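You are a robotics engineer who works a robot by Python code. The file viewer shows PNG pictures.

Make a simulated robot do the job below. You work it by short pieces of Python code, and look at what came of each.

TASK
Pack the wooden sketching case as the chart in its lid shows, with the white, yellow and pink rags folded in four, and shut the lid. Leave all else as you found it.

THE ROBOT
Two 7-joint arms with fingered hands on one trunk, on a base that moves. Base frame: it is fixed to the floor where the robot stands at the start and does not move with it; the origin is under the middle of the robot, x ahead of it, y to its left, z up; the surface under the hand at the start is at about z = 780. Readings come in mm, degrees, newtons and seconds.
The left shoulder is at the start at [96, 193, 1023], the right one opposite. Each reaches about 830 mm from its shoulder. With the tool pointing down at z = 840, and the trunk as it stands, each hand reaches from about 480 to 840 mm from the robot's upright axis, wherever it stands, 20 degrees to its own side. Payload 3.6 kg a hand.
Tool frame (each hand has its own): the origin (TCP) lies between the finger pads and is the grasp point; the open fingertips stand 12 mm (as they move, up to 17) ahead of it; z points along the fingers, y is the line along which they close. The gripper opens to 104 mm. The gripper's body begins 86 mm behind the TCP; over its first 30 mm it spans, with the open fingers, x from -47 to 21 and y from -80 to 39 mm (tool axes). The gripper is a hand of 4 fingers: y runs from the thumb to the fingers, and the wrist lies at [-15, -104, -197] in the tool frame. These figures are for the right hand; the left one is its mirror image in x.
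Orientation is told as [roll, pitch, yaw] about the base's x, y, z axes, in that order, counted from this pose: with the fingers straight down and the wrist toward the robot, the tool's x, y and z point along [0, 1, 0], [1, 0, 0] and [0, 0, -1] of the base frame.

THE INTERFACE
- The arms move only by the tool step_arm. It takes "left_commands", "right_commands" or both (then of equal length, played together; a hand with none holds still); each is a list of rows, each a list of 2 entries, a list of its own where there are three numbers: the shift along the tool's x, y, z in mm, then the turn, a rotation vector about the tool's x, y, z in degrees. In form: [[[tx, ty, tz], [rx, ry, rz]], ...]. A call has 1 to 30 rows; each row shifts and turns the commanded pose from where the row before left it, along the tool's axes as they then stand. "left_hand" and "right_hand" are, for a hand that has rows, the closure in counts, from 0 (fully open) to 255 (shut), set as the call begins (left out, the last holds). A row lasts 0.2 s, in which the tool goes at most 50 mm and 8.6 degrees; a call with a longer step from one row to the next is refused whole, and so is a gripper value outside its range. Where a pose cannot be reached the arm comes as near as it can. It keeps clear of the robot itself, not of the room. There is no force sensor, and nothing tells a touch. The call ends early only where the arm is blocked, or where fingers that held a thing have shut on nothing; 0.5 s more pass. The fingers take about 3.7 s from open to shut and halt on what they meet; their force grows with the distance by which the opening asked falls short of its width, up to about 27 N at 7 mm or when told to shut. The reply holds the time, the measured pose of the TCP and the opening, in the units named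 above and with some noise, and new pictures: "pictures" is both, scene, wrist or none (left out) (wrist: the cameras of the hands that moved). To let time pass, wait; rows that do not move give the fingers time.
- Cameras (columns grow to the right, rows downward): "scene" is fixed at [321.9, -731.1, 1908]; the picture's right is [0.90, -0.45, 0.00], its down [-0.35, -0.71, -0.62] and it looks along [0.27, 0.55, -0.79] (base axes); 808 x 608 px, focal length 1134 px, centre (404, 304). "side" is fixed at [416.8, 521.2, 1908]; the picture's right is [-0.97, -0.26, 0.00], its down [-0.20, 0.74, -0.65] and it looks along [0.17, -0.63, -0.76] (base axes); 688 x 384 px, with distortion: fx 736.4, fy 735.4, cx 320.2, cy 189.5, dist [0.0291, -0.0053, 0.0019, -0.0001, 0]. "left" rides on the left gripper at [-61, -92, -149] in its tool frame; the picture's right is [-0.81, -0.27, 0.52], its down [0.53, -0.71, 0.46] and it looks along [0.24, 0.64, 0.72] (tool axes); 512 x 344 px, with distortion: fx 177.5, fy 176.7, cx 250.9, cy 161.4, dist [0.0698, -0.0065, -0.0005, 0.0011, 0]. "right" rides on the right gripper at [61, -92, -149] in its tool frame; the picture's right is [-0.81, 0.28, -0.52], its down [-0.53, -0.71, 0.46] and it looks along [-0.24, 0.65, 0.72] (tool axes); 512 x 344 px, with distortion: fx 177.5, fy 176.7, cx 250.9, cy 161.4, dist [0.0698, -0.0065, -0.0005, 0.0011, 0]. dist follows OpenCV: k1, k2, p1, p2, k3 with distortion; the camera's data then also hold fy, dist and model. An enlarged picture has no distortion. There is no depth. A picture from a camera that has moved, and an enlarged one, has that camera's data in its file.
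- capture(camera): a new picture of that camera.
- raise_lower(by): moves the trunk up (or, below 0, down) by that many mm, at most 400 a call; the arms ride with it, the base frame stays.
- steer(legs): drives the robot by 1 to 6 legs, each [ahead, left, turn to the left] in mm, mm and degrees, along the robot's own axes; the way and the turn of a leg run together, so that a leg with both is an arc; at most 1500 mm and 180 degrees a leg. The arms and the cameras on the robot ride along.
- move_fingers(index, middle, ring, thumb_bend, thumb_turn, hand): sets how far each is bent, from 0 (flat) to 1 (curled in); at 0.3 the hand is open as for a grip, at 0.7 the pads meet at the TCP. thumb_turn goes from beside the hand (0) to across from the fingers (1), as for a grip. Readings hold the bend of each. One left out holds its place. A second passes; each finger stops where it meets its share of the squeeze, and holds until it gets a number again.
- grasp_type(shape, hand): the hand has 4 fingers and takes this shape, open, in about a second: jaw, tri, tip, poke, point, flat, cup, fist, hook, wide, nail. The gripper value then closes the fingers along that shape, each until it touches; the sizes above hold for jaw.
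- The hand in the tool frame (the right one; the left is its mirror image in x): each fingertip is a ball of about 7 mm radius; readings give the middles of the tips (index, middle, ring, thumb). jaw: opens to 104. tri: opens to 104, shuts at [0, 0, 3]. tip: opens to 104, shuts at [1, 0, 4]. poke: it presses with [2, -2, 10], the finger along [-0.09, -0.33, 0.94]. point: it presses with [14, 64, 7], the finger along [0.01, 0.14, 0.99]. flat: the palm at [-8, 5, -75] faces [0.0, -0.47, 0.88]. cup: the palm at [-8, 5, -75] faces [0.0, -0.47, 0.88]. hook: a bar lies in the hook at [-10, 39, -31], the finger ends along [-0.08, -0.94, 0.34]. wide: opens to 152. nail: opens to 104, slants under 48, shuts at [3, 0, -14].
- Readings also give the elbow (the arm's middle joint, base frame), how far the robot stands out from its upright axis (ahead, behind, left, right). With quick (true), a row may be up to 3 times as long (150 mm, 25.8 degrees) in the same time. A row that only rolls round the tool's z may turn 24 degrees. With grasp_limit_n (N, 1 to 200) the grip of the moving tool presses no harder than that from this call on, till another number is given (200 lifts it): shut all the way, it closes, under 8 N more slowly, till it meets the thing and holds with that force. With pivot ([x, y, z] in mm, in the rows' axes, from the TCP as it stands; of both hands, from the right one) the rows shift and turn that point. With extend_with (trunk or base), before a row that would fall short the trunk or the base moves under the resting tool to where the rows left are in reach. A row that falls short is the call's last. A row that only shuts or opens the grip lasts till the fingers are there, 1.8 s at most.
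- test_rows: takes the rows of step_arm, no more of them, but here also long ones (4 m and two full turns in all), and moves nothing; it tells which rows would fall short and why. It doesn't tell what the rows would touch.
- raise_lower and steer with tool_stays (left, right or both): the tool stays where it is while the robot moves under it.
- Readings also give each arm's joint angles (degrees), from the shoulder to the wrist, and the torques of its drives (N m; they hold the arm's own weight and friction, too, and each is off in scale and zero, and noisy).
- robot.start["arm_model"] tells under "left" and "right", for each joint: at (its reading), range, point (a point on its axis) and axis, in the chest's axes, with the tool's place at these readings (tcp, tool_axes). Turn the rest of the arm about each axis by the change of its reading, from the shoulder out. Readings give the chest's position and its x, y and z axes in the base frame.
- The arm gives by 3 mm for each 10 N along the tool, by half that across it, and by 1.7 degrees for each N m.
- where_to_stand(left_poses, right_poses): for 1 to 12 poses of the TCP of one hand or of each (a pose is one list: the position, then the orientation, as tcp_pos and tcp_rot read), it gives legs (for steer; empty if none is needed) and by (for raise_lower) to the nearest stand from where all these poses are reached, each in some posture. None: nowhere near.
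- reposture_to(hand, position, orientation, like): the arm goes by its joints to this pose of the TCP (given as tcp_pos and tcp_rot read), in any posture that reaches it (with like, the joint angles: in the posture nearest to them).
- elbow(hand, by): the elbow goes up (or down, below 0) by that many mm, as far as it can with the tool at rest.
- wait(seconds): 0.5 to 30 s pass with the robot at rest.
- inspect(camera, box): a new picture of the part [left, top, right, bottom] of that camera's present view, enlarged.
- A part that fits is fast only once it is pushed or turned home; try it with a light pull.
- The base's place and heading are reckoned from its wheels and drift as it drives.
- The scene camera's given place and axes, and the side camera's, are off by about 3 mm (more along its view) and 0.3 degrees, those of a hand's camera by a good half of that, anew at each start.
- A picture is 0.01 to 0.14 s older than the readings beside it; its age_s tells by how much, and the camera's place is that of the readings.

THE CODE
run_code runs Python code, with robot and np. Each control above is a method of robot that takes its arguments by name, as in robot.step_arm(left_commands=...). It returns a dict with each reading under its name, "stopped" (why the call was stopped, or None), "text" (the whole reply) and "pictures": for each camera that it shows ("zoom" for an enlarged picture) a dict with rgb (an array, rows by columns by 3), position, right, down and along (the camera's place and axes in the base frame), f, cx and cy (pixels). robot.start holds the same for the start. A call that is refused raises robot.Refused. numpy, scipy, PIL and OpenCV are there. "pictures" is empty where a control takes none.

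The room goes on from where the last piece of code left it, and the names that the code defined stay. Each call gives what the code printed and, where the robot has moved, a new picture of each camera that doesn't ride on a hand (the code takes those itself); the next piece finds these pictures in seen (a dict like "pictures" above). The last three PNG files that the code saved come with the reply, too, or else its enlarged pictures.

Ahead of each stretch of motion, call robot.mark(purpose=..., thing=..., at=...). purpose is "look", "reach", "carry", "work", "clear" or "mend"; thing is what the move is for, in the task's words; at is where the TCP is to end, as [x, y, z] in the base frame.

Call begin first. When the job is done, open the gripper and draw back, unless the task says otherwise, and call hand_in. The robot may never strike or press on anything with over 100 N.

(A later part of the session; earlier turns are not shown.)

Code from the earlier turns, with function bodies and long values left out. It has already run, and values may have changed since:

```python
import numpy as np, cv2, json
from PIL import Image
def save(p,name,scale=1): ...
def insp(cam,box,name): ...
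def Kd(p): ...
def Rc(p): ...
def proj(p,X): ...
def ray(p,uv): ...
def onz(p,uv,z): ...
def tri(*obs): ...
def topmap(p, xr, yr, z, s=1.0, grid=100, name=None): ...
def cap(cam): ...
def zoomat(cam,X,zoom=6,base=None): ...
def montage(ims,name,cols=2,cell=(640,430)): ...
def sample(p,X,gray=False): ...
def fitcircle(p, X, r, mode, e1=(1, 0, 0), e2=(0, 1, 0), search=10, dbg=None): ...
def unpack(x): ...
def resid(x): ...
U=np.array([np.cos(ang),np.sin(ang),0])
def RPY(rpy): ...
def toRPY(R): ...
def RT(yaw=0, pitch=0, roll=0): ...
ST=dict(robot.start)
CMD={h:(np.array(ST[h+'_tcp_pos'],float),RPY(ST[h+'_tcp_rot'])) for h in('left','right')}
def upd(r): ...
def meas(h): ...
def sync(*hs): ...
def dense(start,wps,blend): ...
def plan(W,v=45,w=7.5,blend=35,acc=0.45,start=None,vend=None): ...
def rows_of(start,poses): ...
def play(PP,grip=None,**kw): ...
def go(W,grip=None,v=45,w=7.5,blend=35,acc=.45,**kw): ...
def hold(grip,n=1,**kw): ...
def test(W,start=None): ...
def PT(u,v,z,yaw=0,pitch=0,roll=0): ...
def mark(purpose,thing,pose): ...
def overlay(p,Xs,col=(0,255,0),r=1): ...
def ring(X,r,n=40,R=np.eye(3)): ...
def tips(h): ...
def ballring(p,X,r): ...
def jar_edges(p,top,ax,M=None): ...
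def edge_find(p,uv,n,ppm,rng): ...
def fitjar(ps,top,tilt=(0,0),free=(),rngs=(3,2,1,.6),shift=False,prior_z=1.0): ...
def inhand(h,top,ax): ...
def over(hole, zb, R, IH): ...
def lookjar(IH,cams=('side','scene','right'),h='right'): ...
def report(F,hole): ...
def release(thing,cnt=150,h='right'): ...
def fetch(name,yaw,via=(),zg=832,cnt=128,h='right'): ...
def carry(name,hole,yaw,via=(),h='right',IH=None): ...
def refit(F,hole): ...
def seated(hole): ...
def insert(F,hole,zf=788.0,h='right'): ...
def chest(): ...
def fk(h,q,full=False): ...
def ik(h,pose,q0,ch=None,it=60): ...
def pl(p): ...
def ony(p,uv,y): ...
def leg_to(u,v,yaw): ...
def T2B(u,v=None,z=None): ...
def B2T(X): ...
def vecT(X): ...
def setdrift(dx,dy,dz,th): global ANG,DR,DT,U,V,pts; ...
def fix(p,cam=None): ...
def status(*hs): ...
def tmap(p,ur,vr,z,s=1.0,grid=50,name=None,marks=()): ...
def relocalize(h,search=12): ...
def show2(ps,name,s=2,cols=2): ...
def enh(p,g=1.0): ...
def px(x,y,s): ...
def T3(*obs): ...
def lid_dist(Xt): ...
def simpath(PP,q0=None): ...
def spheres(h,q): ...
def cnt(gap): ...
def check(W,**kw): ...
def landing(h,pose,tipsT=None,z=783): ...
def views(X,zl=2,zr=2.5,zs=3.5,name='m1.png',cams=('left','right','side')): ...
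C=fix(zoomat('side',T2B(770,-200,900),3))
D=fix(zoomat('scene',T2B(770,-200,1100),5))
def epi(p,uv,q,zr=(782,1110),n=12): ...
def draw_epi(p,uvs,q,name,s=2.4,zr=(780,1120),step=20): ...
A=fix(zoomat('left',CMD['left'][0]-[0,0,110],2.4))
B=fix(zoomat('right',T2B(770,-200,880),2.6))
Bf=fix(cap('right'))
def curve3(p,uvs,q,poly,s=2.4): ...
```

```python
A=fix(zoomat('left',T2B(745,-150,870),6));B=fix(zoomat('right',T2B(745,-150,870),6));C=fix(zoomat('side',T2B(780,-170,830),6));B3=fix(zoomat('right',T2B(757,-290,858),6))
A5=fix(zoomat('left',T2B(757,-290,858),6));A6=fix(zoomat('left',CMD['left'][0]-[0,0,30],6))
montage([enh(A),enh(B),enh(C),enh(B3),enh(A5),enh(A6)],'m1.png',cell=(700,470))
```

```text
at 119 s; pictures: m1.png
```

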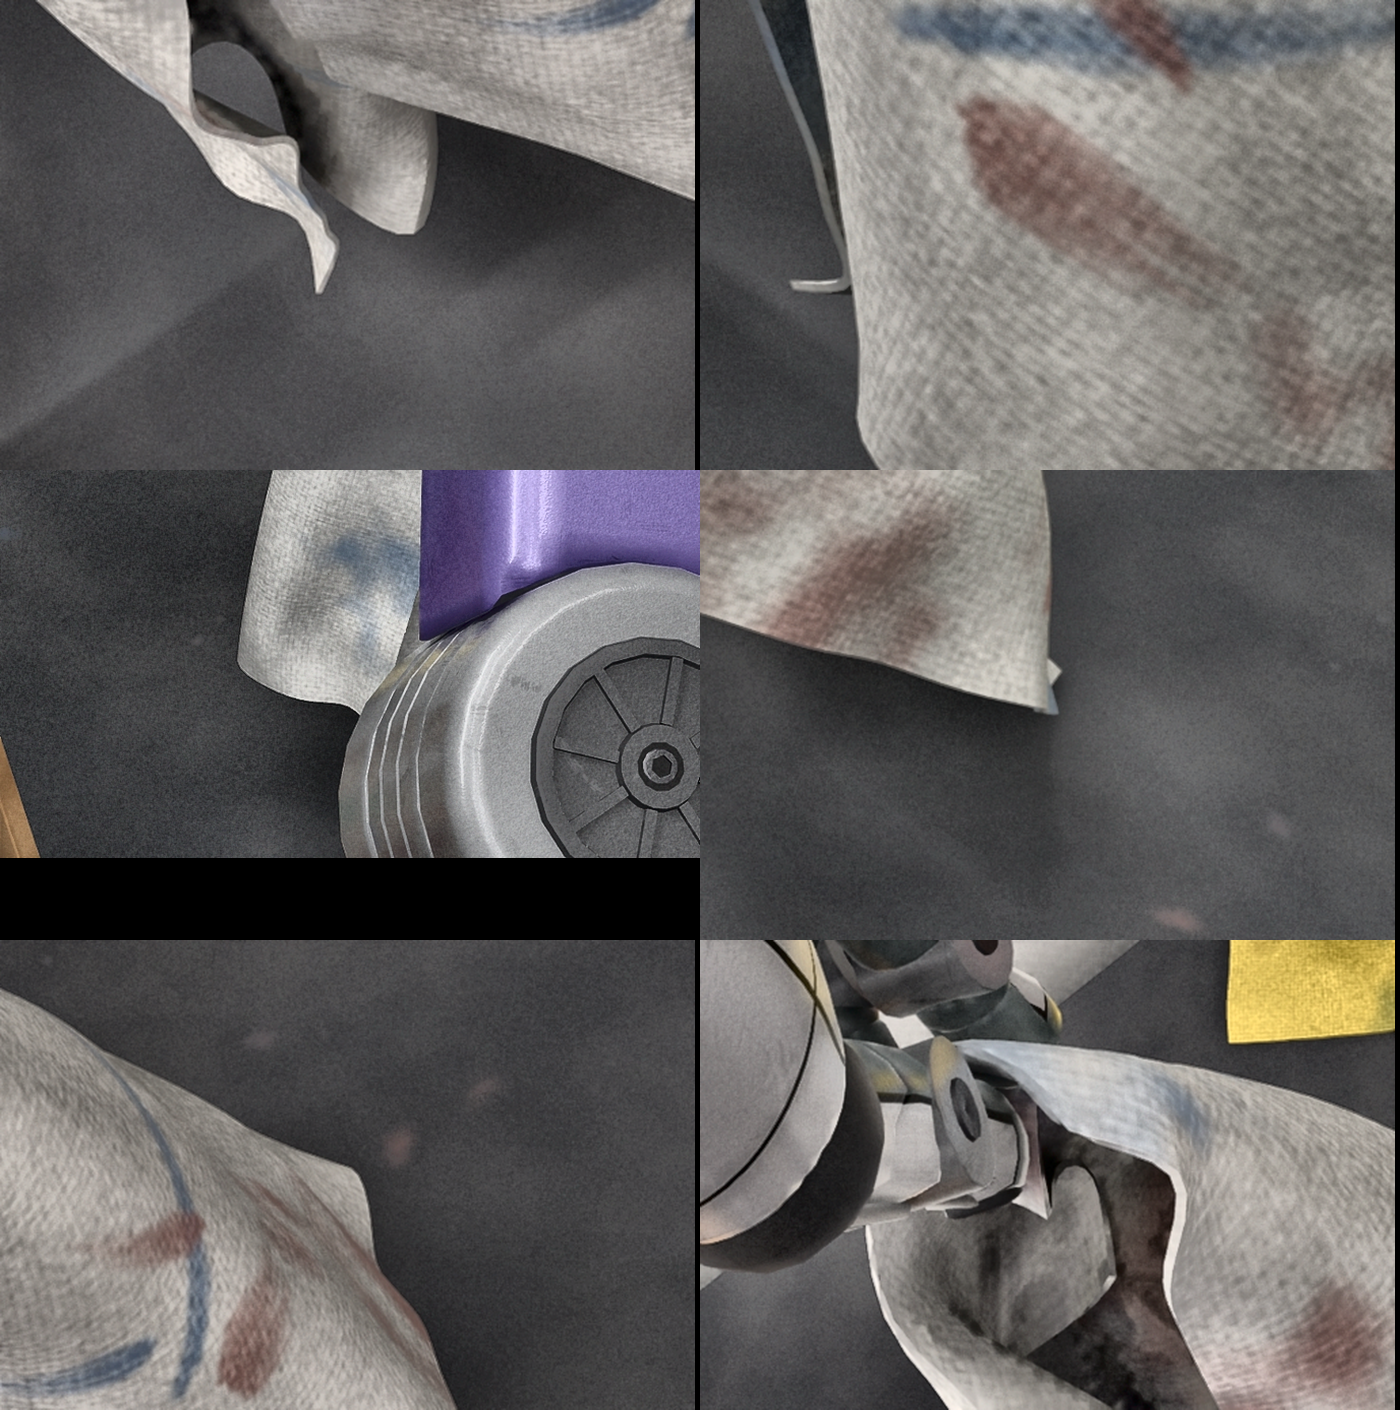

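```python
T3((A,px(319,293,700/512)),(B,px(91,287,700/512)))
W={'left':[PT(765,-235,1120,45,-10)],'right':[PT(715,-385,915,10,0,55)]}
s,t=check(W,v=30,w=6);assert s['lid']>12 and s['arms']>20 and t.startswith('every')
mark('reach','white rag',W['right'][0])
go(W,{'right':cnt(45)},v=30,w=6);status()
X=CMD['left'][0]-[0,0,190]
A=fix(zoomat('left',CMD['left'][0]-[0,0,110],2.4));B=fix(zoomat('right',X,1.6));C=fix(zoomat('side',X,3.5))
save(enh(A),'m1.png',2.4);save(enh(B),'m2.png',2.4);save(C,'m3.png',1.5)
```

```text
[ 746.5 -132.   848.6] [0.1, 0.1]
{'ik': np.float64(4.6), 'lid': 202, 'arms': 170, 'wall': 256, 'q': {'left': array([ 168.,    8.,  -96.,   76.,   83., -113.,   99.]), 'right': array([-37., 108.,  70., 119., 118., -23.,  37.])}, 'elb': {'left': array([ 536.,  -65., 1227.]), 'right': array([ 421., -756., 1048.])}} every row is in reach
left T [ 765.5 -235.5 1119.9] rpy [  0.2 -10.2  45. ] err [ 0.5 -0.5 -0.1] [ 0.3 -0.1  0. ] gap 0.0 q [166.4, 7.8, -93.7, 75.4, 80.3, -115.9, 98.6] elb [ 540.  -69. 1222.]
right T [ 715.2 -385.8  915. ] rpy [54.9 -0.1  9.9] err [ 0.2 -0.8  0. ] [-0.1 -0.1 -0.1] gap 45.2 q [-35.8, 108.1, 68.3, 118.7, 119.1, -22.9, 36.8] elb [ 421. -756. 1050.]
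t 122.3 stopped None
at 124 s; pictures: scene, side, m1.png, m2.png, m3.png
```

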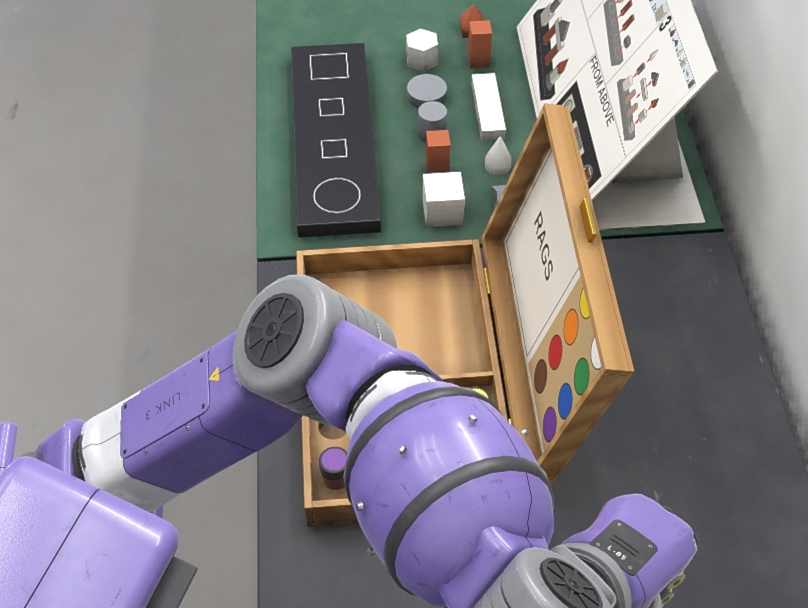

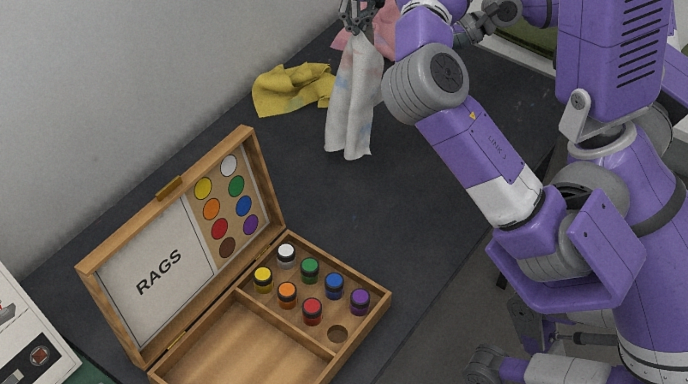

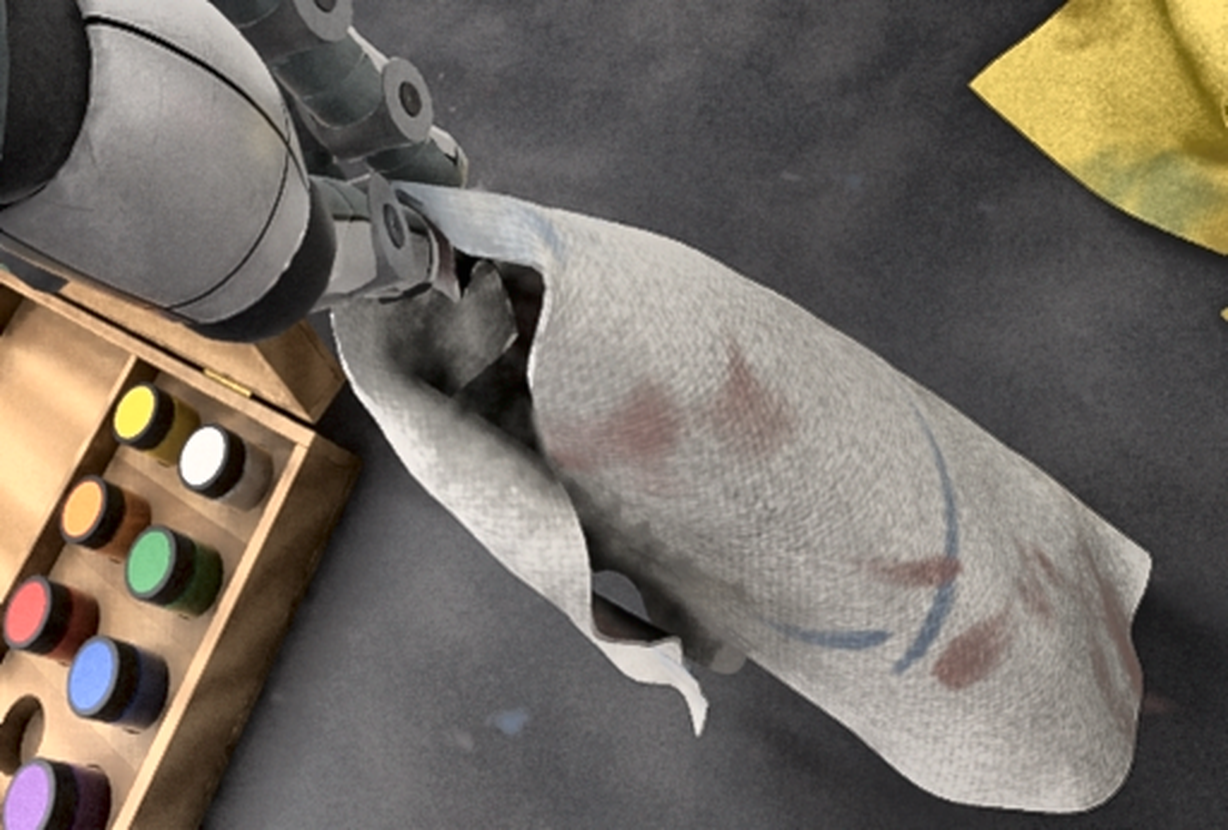

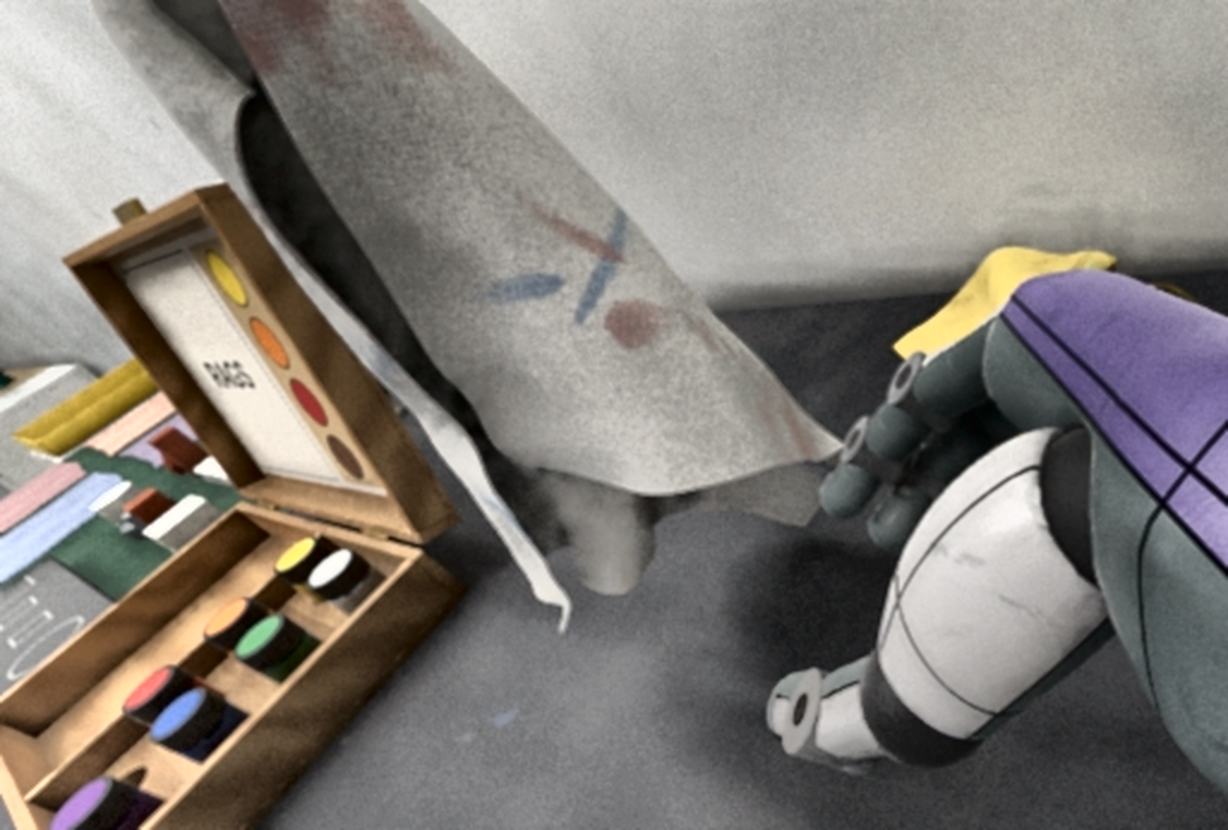

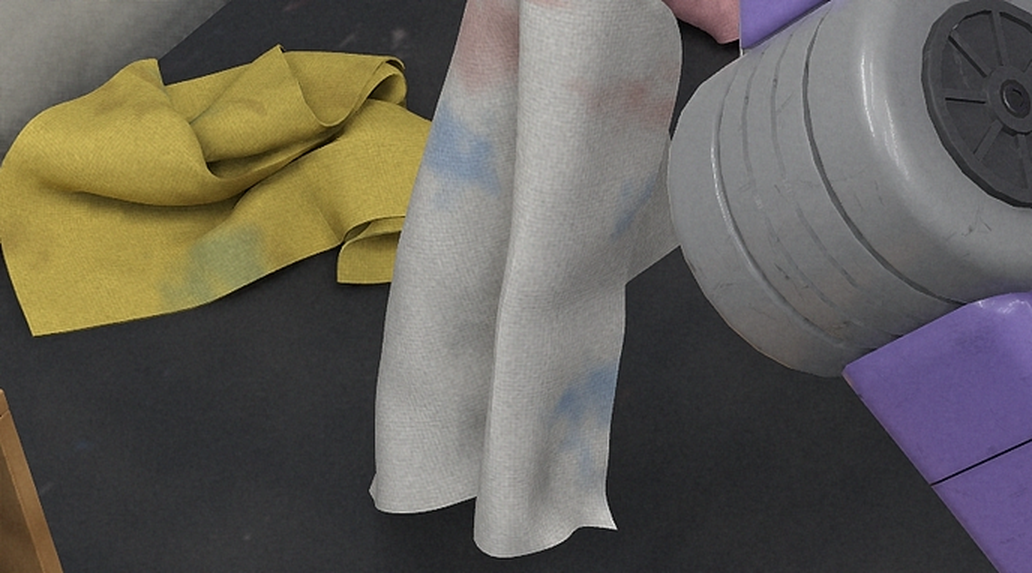

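```python
C1=T3((A,px(697,735,2.4)),(B,px(562,630,2.4)),(C,px(616,530,1.5)))
A=fix(zoomat('left',C1+[0,0,25],6));B=fix(zoomat('right',C1+[0,0,25],5));C=fix(zoomat('side',C1+[0,0,25],6))
save(enh(A),'m1.png',2);save(enh(B),'m2.png',2);save(C,'m3.png',1.5)
```

```text
[ 705.2 -210.1  855.3] [1.5, 0.5, 1.4]
at 124 s; pictures: m1.png, m2.png, m3.png
```

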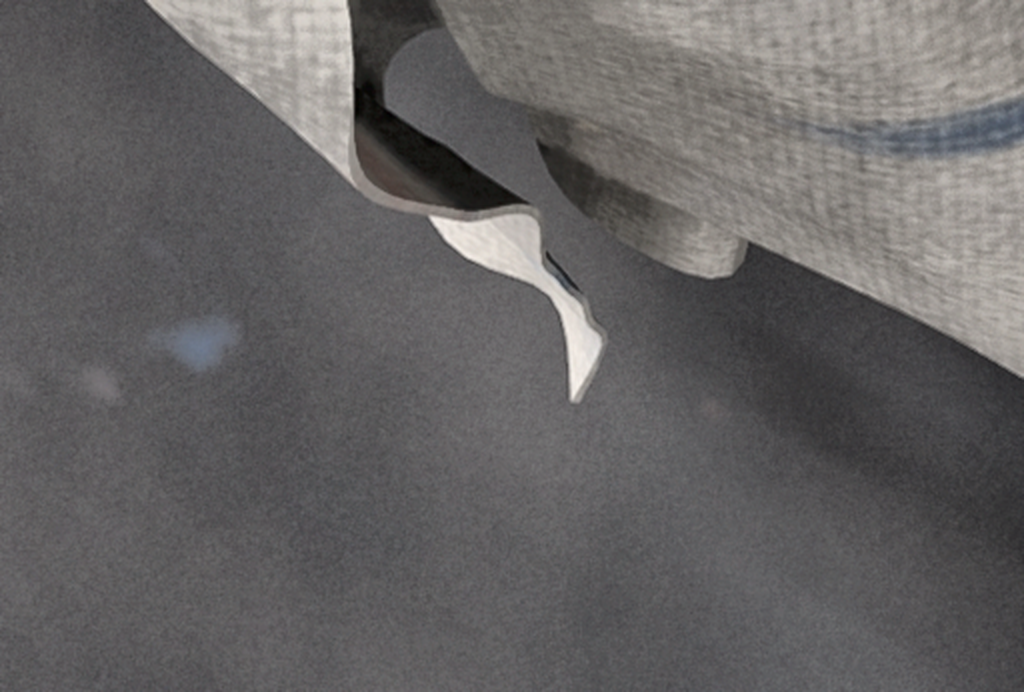

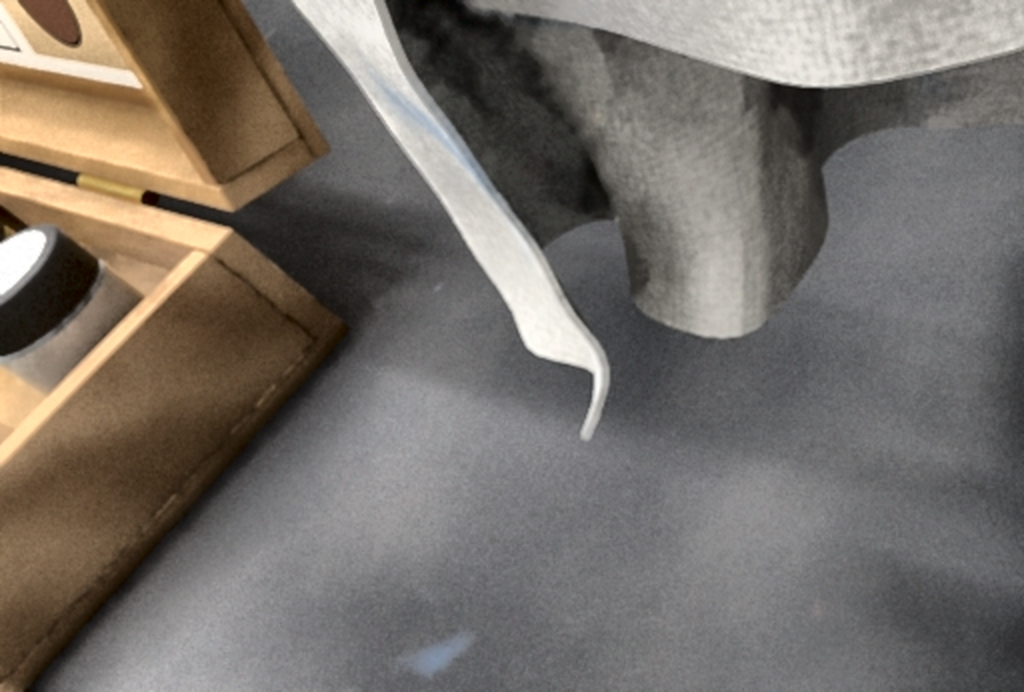

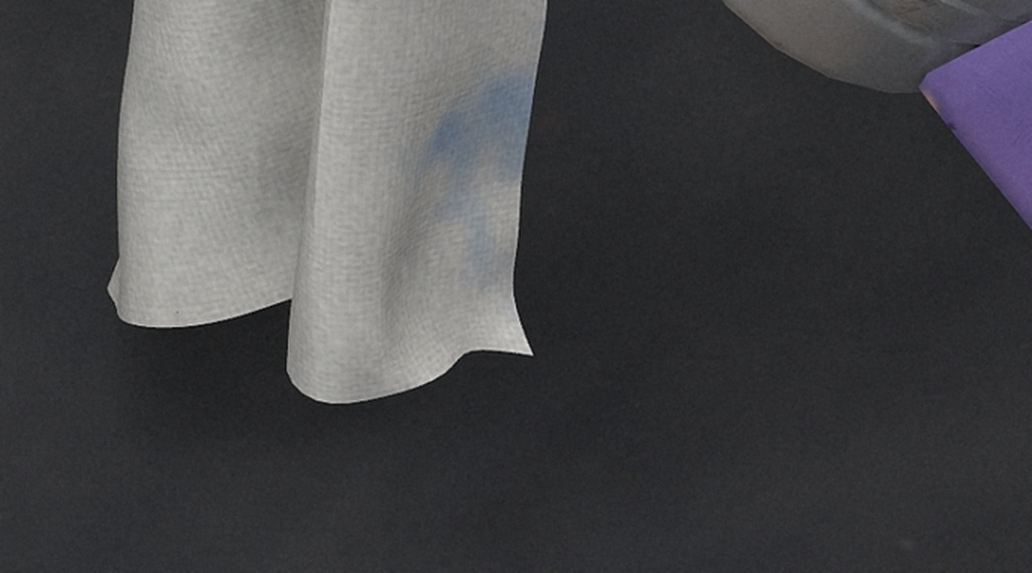

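```python
C1=T3((A,px(575,402,2)),(B,px(586,440,2)),(C,px(533,355,1.5)))
def curve3(p,uvs,sp,q,poly,sq):
    poly=np.array([px(*a,sq) for a in poly]);d=np.r_[0,np.cumsum(np.linalg.norm(np.diff(poly,axis=0),axis=1))];t=np.linspace(0,d[-1],400)
    pl_=np.stack([np.interp(t,d,poly[:,0]),np.interp(t,d,poly[:,1])],1);out=[]
    for uv in uvs:
        zs=np.arange(780,1200,.5);o,v=ray(p,px(*uv,sp));X=o+v*((zs-o[2])/v[2])[:,None];w=proj(q,X)
        D=np.linalg.norm(w[:,None]-pl_[None],axis=2);i,j=np.unravel_index(D.argmin(),D.shape);out.append(X[i]);print(uv,B2T(X[i]).round(1),round(D.min(),1))
    return np.array(out)
curve3(C,[(513,295),(518,230),(523,160),(535,70),(546,0)],1.5,B,[(590,440),(608,370),(590,330),(540,250),(470,155),(410,70),(385,0)],2)
print();curve3(C,[(470,351),(445,375),(400,394),(340,403)],1.5,A,[(570,400),(563,325),(545,292),(500,273),(455,250),(430,218)],2);
```

```text
[ 703.1 -210.3  855.4] [1.1, 0.9, 0.4]
(513, 295) [ 713.2 -216.1  863.6] 0.8
(518, 230) [ 715.6 -220.2  879.1] 0.5
(523, 160) [ 718.  -224.   896.1] 0.8
(535, 70) [ 719.5 -228.7  918.6] 0.4
(546, 0) [ 720.8 -233.1  935.1] 0.4

(470, 351) [ 713.4 -200.3  859.1] 0.1
(445, 375) [ 712.5 -189.2  861.6] 0.1
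(400, 394) [ 718.  -180.3  859.6] 13.2
(340, 403) [ 729.4 -174.2  854.6] 54.6
at 124 s; pictures: none, as the robot has not moved
```

```python
print('pleat');T3((A,px(725,275,2)),(B,px(725,337,2)))
Rg=RT(-12,0,75);G=T2B(716.5,-198,880);tg=(G-Rg[:,2]*4,Rg);pre=(tg[0]-Rg[:,2]*75-U*3,Rg)
W={'right':[pre,tg]};s,t=check(W);assert s['arms']>20 and t.startswith('every')
mark('reach','white rag',tg)
go(W,{'right':cnt(28)},v=[30,18],blend=20);status('right')
A=fix(zoomat('left',G,5));B=fix(zoomat('right',G,3));C=fix(zoomat('side',G,6))
montage([A,B,C],'m1.png',cell=(700,470))
```

```text
pleat
[ 728.1 -224.6  854.7] [0.1, 0.1]
{'ik': np.float64(3.7), 'lid': 232, 'arms': 187, 'wall': 296, 'q': {'right': array([-64., 138.,  80., 130.,  -8., -49., 170.])}, 'elb': {'right': array([ 547., -654.,  971.])}} every row is in reach
right T [ 716.3 -202.5  880.8] rpy [ 74.9  -0.3 -12. ] err [ 0.6 -0.7 -0.2] [-0.2 -0.2 -0. ] gap 29.2 q [-66.6, 137.8, 81.6, 129.6, -9.0, -49.0, 169.4] elb [ 543. -655.  961.]
t 126.8 stopped None
at 129 s; pictures: scene, side, m1.png
```

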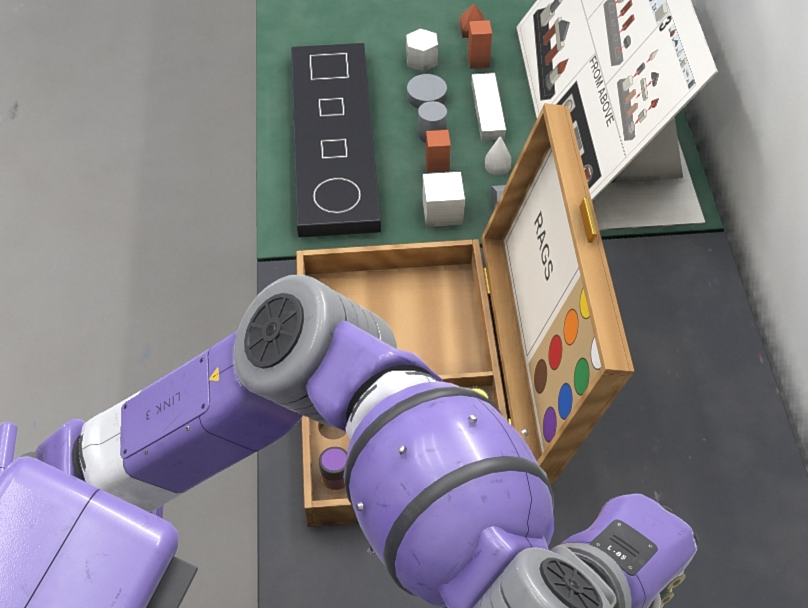

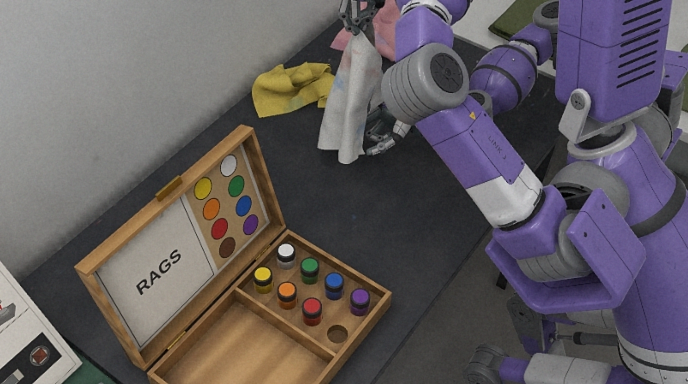

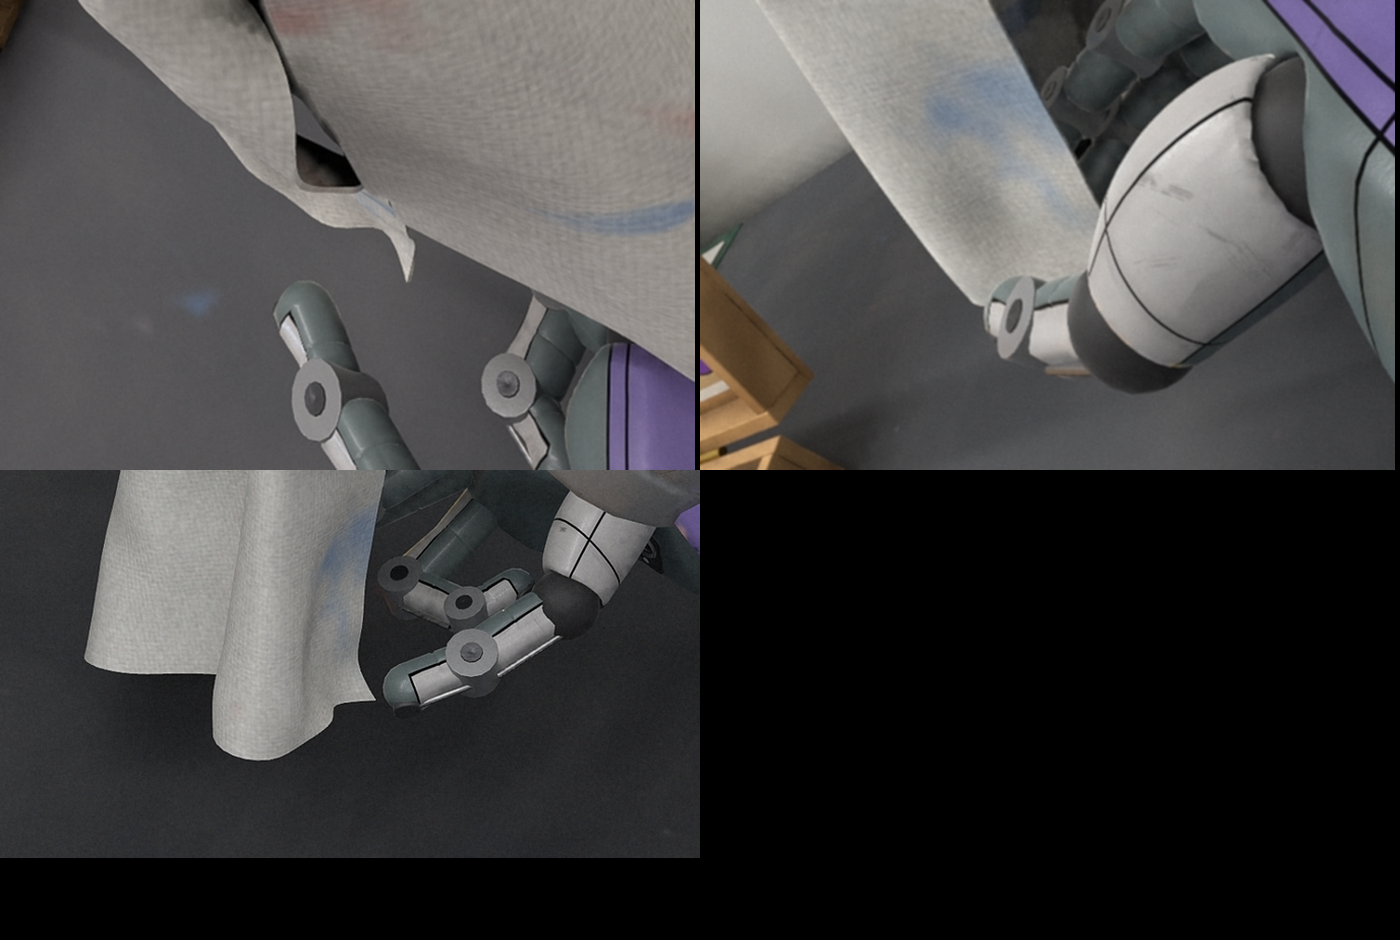

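```python
T3((A,px(408,281,700/512)),(C,px(376,229,700/688)))
print(B2T(tips('right')).round(1))
A=fix(zoomat('left',G,6));B=fix(zoomat('right',G+U*15,4));C=fix(zoomat('side',G,6))
def ovt(p,h): return overlay(p,np.concatenate([ballring(p,t,7) for t in tips(h)[[0,1,3]]]))
save(ovt(enh(A),'right'),'m1.png',2);save(ovt(enh(B),'right'),'m2.png',2);save(ovt(enh(C),'right'),'m3.png',1.5)
```

```text
[ 713.9 -204.8  856.3] [0.0, 0.0]
[[ 737.9 -200.9  888.5]
 [ 737.7 -204.7  871.2]
 [ 697.3 -260.4  872.6]
 [ 695.7 -194.9  880. ]]
at 129 s; pictures: m1.png, m2.png, m3.png
```

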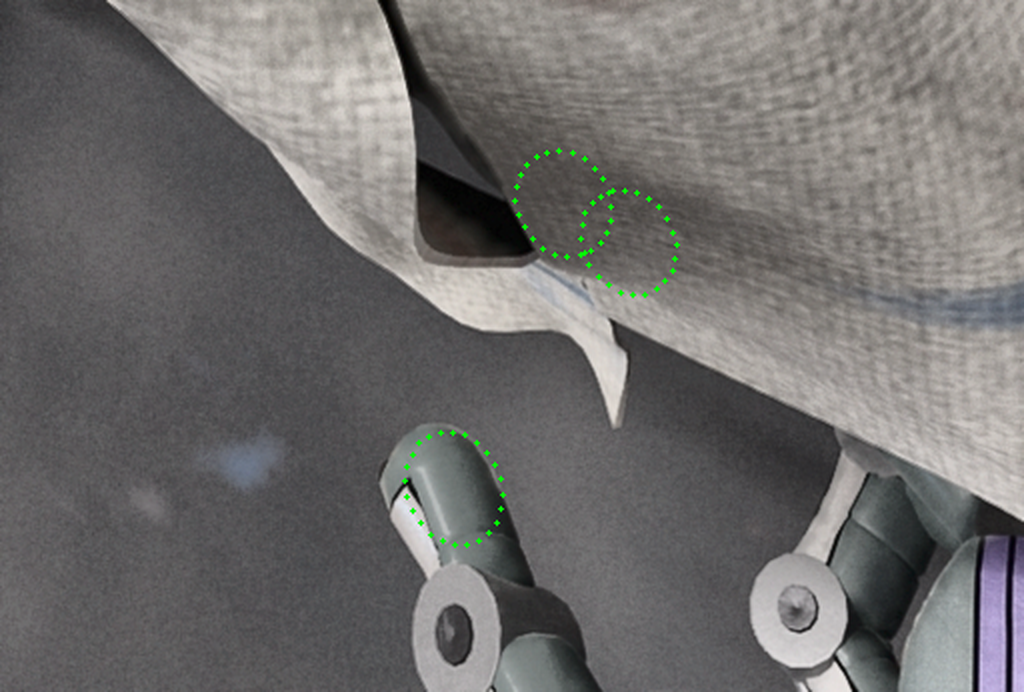

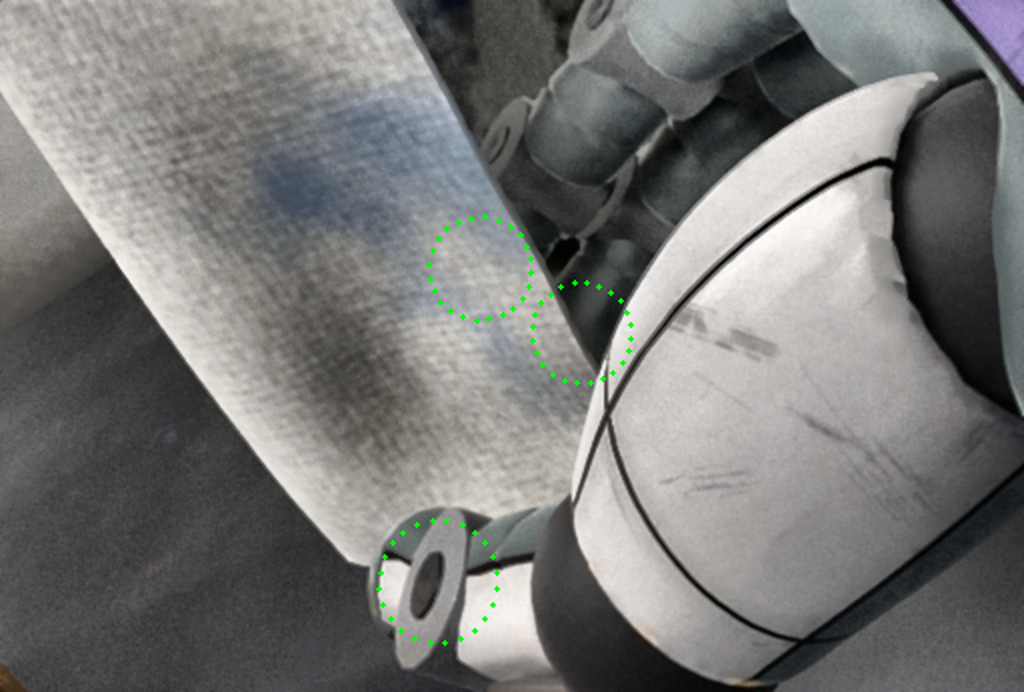

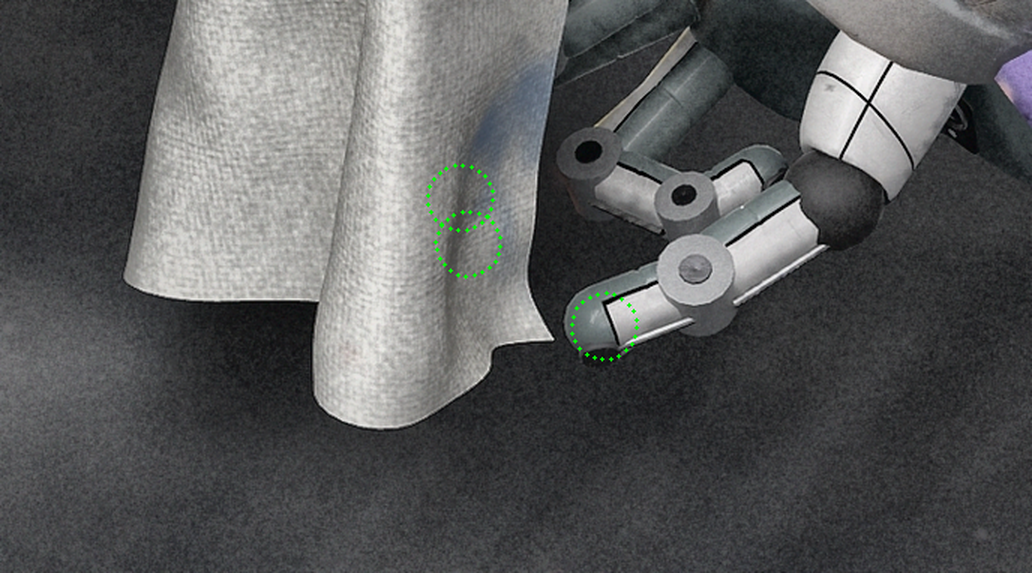

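```python
p,R=CMD['right']
play({'right':[(p+R[:,2]*3+U*1,R),(p+R[:,2]*6+U*2,R)]},{'right':255},grasp_limit_n=200)
hold({'right':255});status('right');print(ST['right_fingertips'])
A=fix(zoomat('left',G,6));B=fix(zoomat('right',G,3));C=fix(zoomat('side',G,6))
montage([A,B,C],'m1.png',cell=(700,470))
```

```text
right T [ 718.9 -197.4  879.8] rpy [ 74.9  -0.2 -11.9] err [ 0.  -1.3  0.3] [-0.2 -0.1  0.1] gap 0.0 q [-66.7, 139.0, 81.6, 128.6, -8.9, -49.2, 169.4] elb [ 547. -650.  960.]
t 130.4 stopped None
[[9.7, 0.1, 4.4], [-7.9, 2.3, 6.3], [-23.7, -6.5, -56.4], [0.2, -10.7, 3.2]]
at 133 s; pictures: scene, side, m1.png
```

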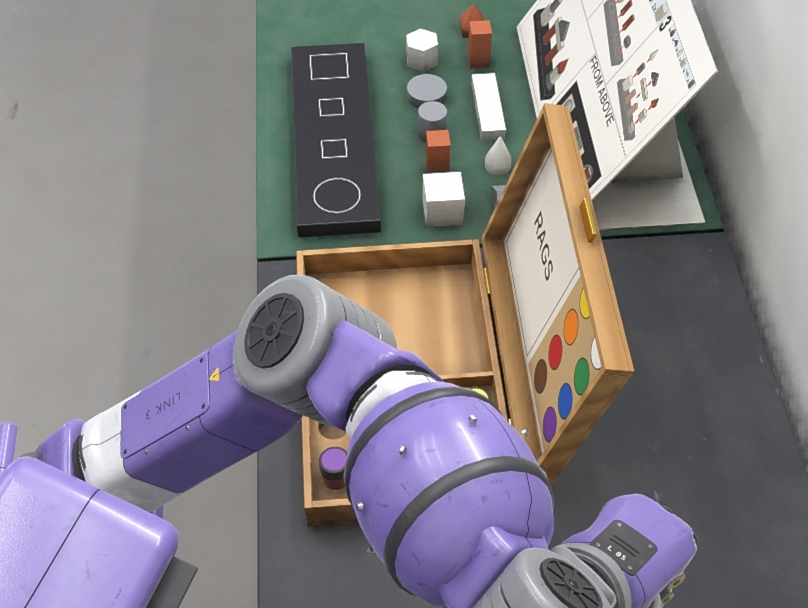

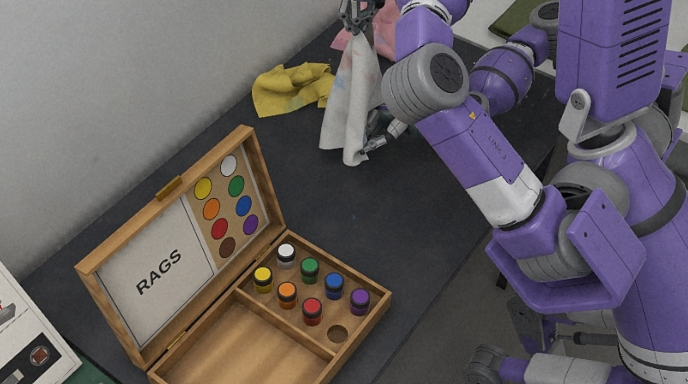

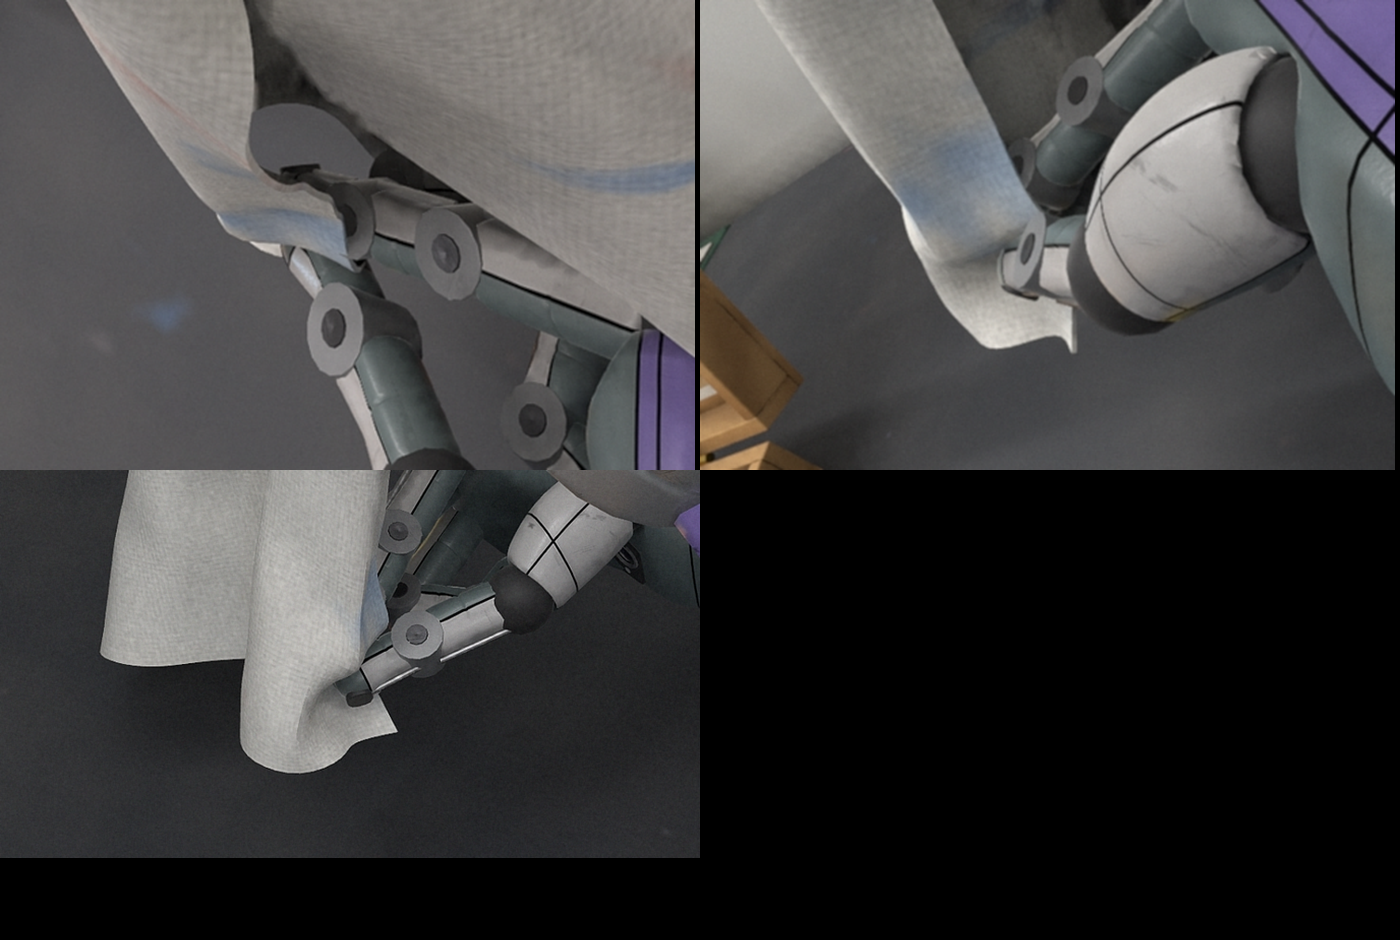

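```python
def seps(PP):
    d=[np.linalg.norm(a[0]-b[0]) for a,b in zip(PP['left'],PP['right'])];print('separation',np.round(d).astype(int))
W={'left':[PT(758,-222,1118,25,-10),PT(745,-185,1095,0,-10),PT(740,-175,1080,-20,-10)],
   'right':[PT(712,-275,905,-8,0,70),PT(720,-365,975,10,0,45),PT(735,-405,1080,15,-5,10)]}
s,t=check(W,v=32,w=7);PP=plan(W,v=32,w=7);seps(PP)
assert s['arms']>20 and s['lid']>15 and t.startswith('every') and 'short' not in t
mark('work','white rag',W['right'][-1])
play(PP);status()
X=T2B(740,-290,960)
Vw=views(X,1.3,1.3,3)
```

```text
{'ik': np.float64(45.7), 'lid': 172, 'arms': 165, 'wall': 273, 'q': {'left': array([157.,  47., -83., 109.,  87., -77.,  47.]), 'right': array([ 28., 145.,  17., 107., -13.,  31., 170.])}, 'elb': {'left': array([ 498.,  126., 1145.]), 'right': array([ 368., -640., 1276.])}} right hand would fall short: row 11, 12, 13, 14 (row 11: joint 2, 7 at its end (1 is at the shoulder); short by 15.0 mm and 5.0 degrees; another posture of the arm reaches the last pose; with extend_with the robot looks for a place from which the rows are in r
separation [245 237 229 221 213 207 207 210 213 213 214 217 223 228 230]
Traceback (most recent call last):
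  File "code54", line 7, in <module>
    assert s['arms']>20 and s['lid']>15 and t.startswith('every') and 'short' not in t
           ^^^^^^^^^^^^^^^^^^^^^^^^^^^^^^^^^^^^^^^^^^^^^^^^^^^^^^^^^^^^^^^^^^^^^^^^^^^
AssertionError
at 134 s; pictures: scene, side
```

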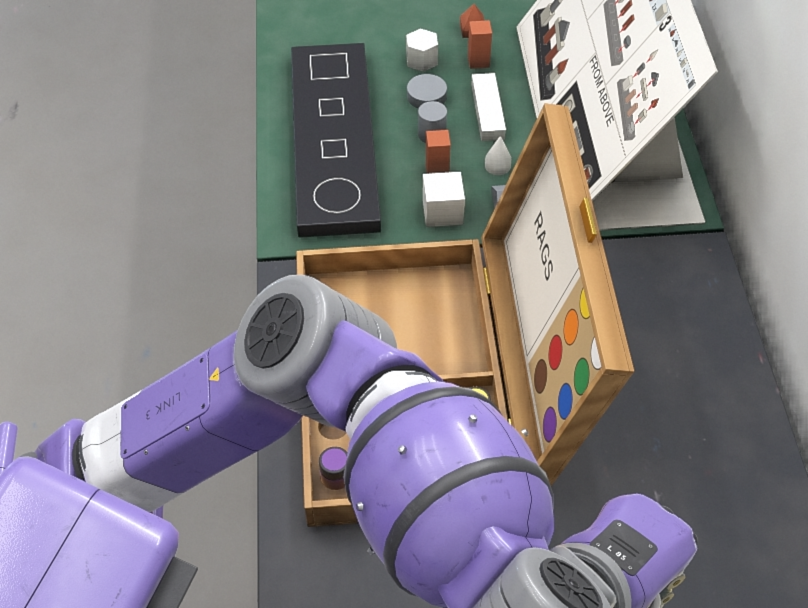

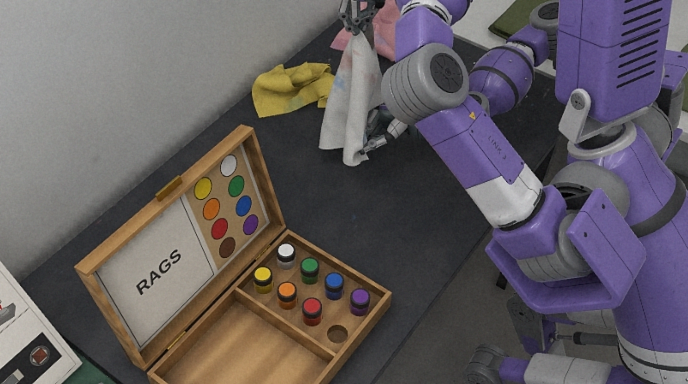

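```python
W={'left':[PT(758,-215,1118,25,-10),PT(745,-180,1095,0,-10),PT(740,-175,1080,-20,-10)],
   'right':[PT(712,-262,905,-3,0,52),PT(720,-355,970,10,0,25),PT(735,-405,1080,15,-5,10)]}
s,t=check(W,v=32,w=7);PP=plan(W,v=32,w=7);seps(PP)
assert s['arms']>20 and s['lid']>15 and t.startswith('every') and 'short' not in t and s['ik']<8
mark('work','white rag',W['right'][-1])
play(PP);status()
X=T2B(740,-290,960)
Vw=views(X,1.3,1.3,3)
```

```text
{'ik': np.float64(2.5), 'lid': 172, 'arms': 117, 'wall': 273, 'q': {'left': array([157.,  47., -83., 109.,  87., -77.,  47.]), 'right': array([ 14., 136.,  47., 106., 119., -50.,  38.])}, 'elb': {'left': array([ 497.,  126., 1146.]), 'right': array([ 410., -669., 1237.])}} every row is in reach
separation [245 239 231 224 217 209 205 207 211 212 213 219 227 230]
left T [ 740.1 -176.7 1079.8] rpy [ -0.1 -10.3 -20.1] err [ 0.1 -1.7 -0.2] [-0.3 -0.2 -0.1] gap 0.0 q [149.1, 45.7, -72.6, 109.6, 82.5, -82.6, 46.5] elb [ 514.  122. 1123.]
right T [ 734.9 -405.3 1080.7] rpy [10.  -4.8 15.2] err [-0.1 -0.3  0.7] [0.  0.2 0.2] gap 0.0 q [10.8, 134.1, 51.7, 105.7, 115.5, -53.4, 39.2] elb [ 418. -676. 1226.]
t 136.8 stopped None
at 140 s; pictures: scene, side, m1.png
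```

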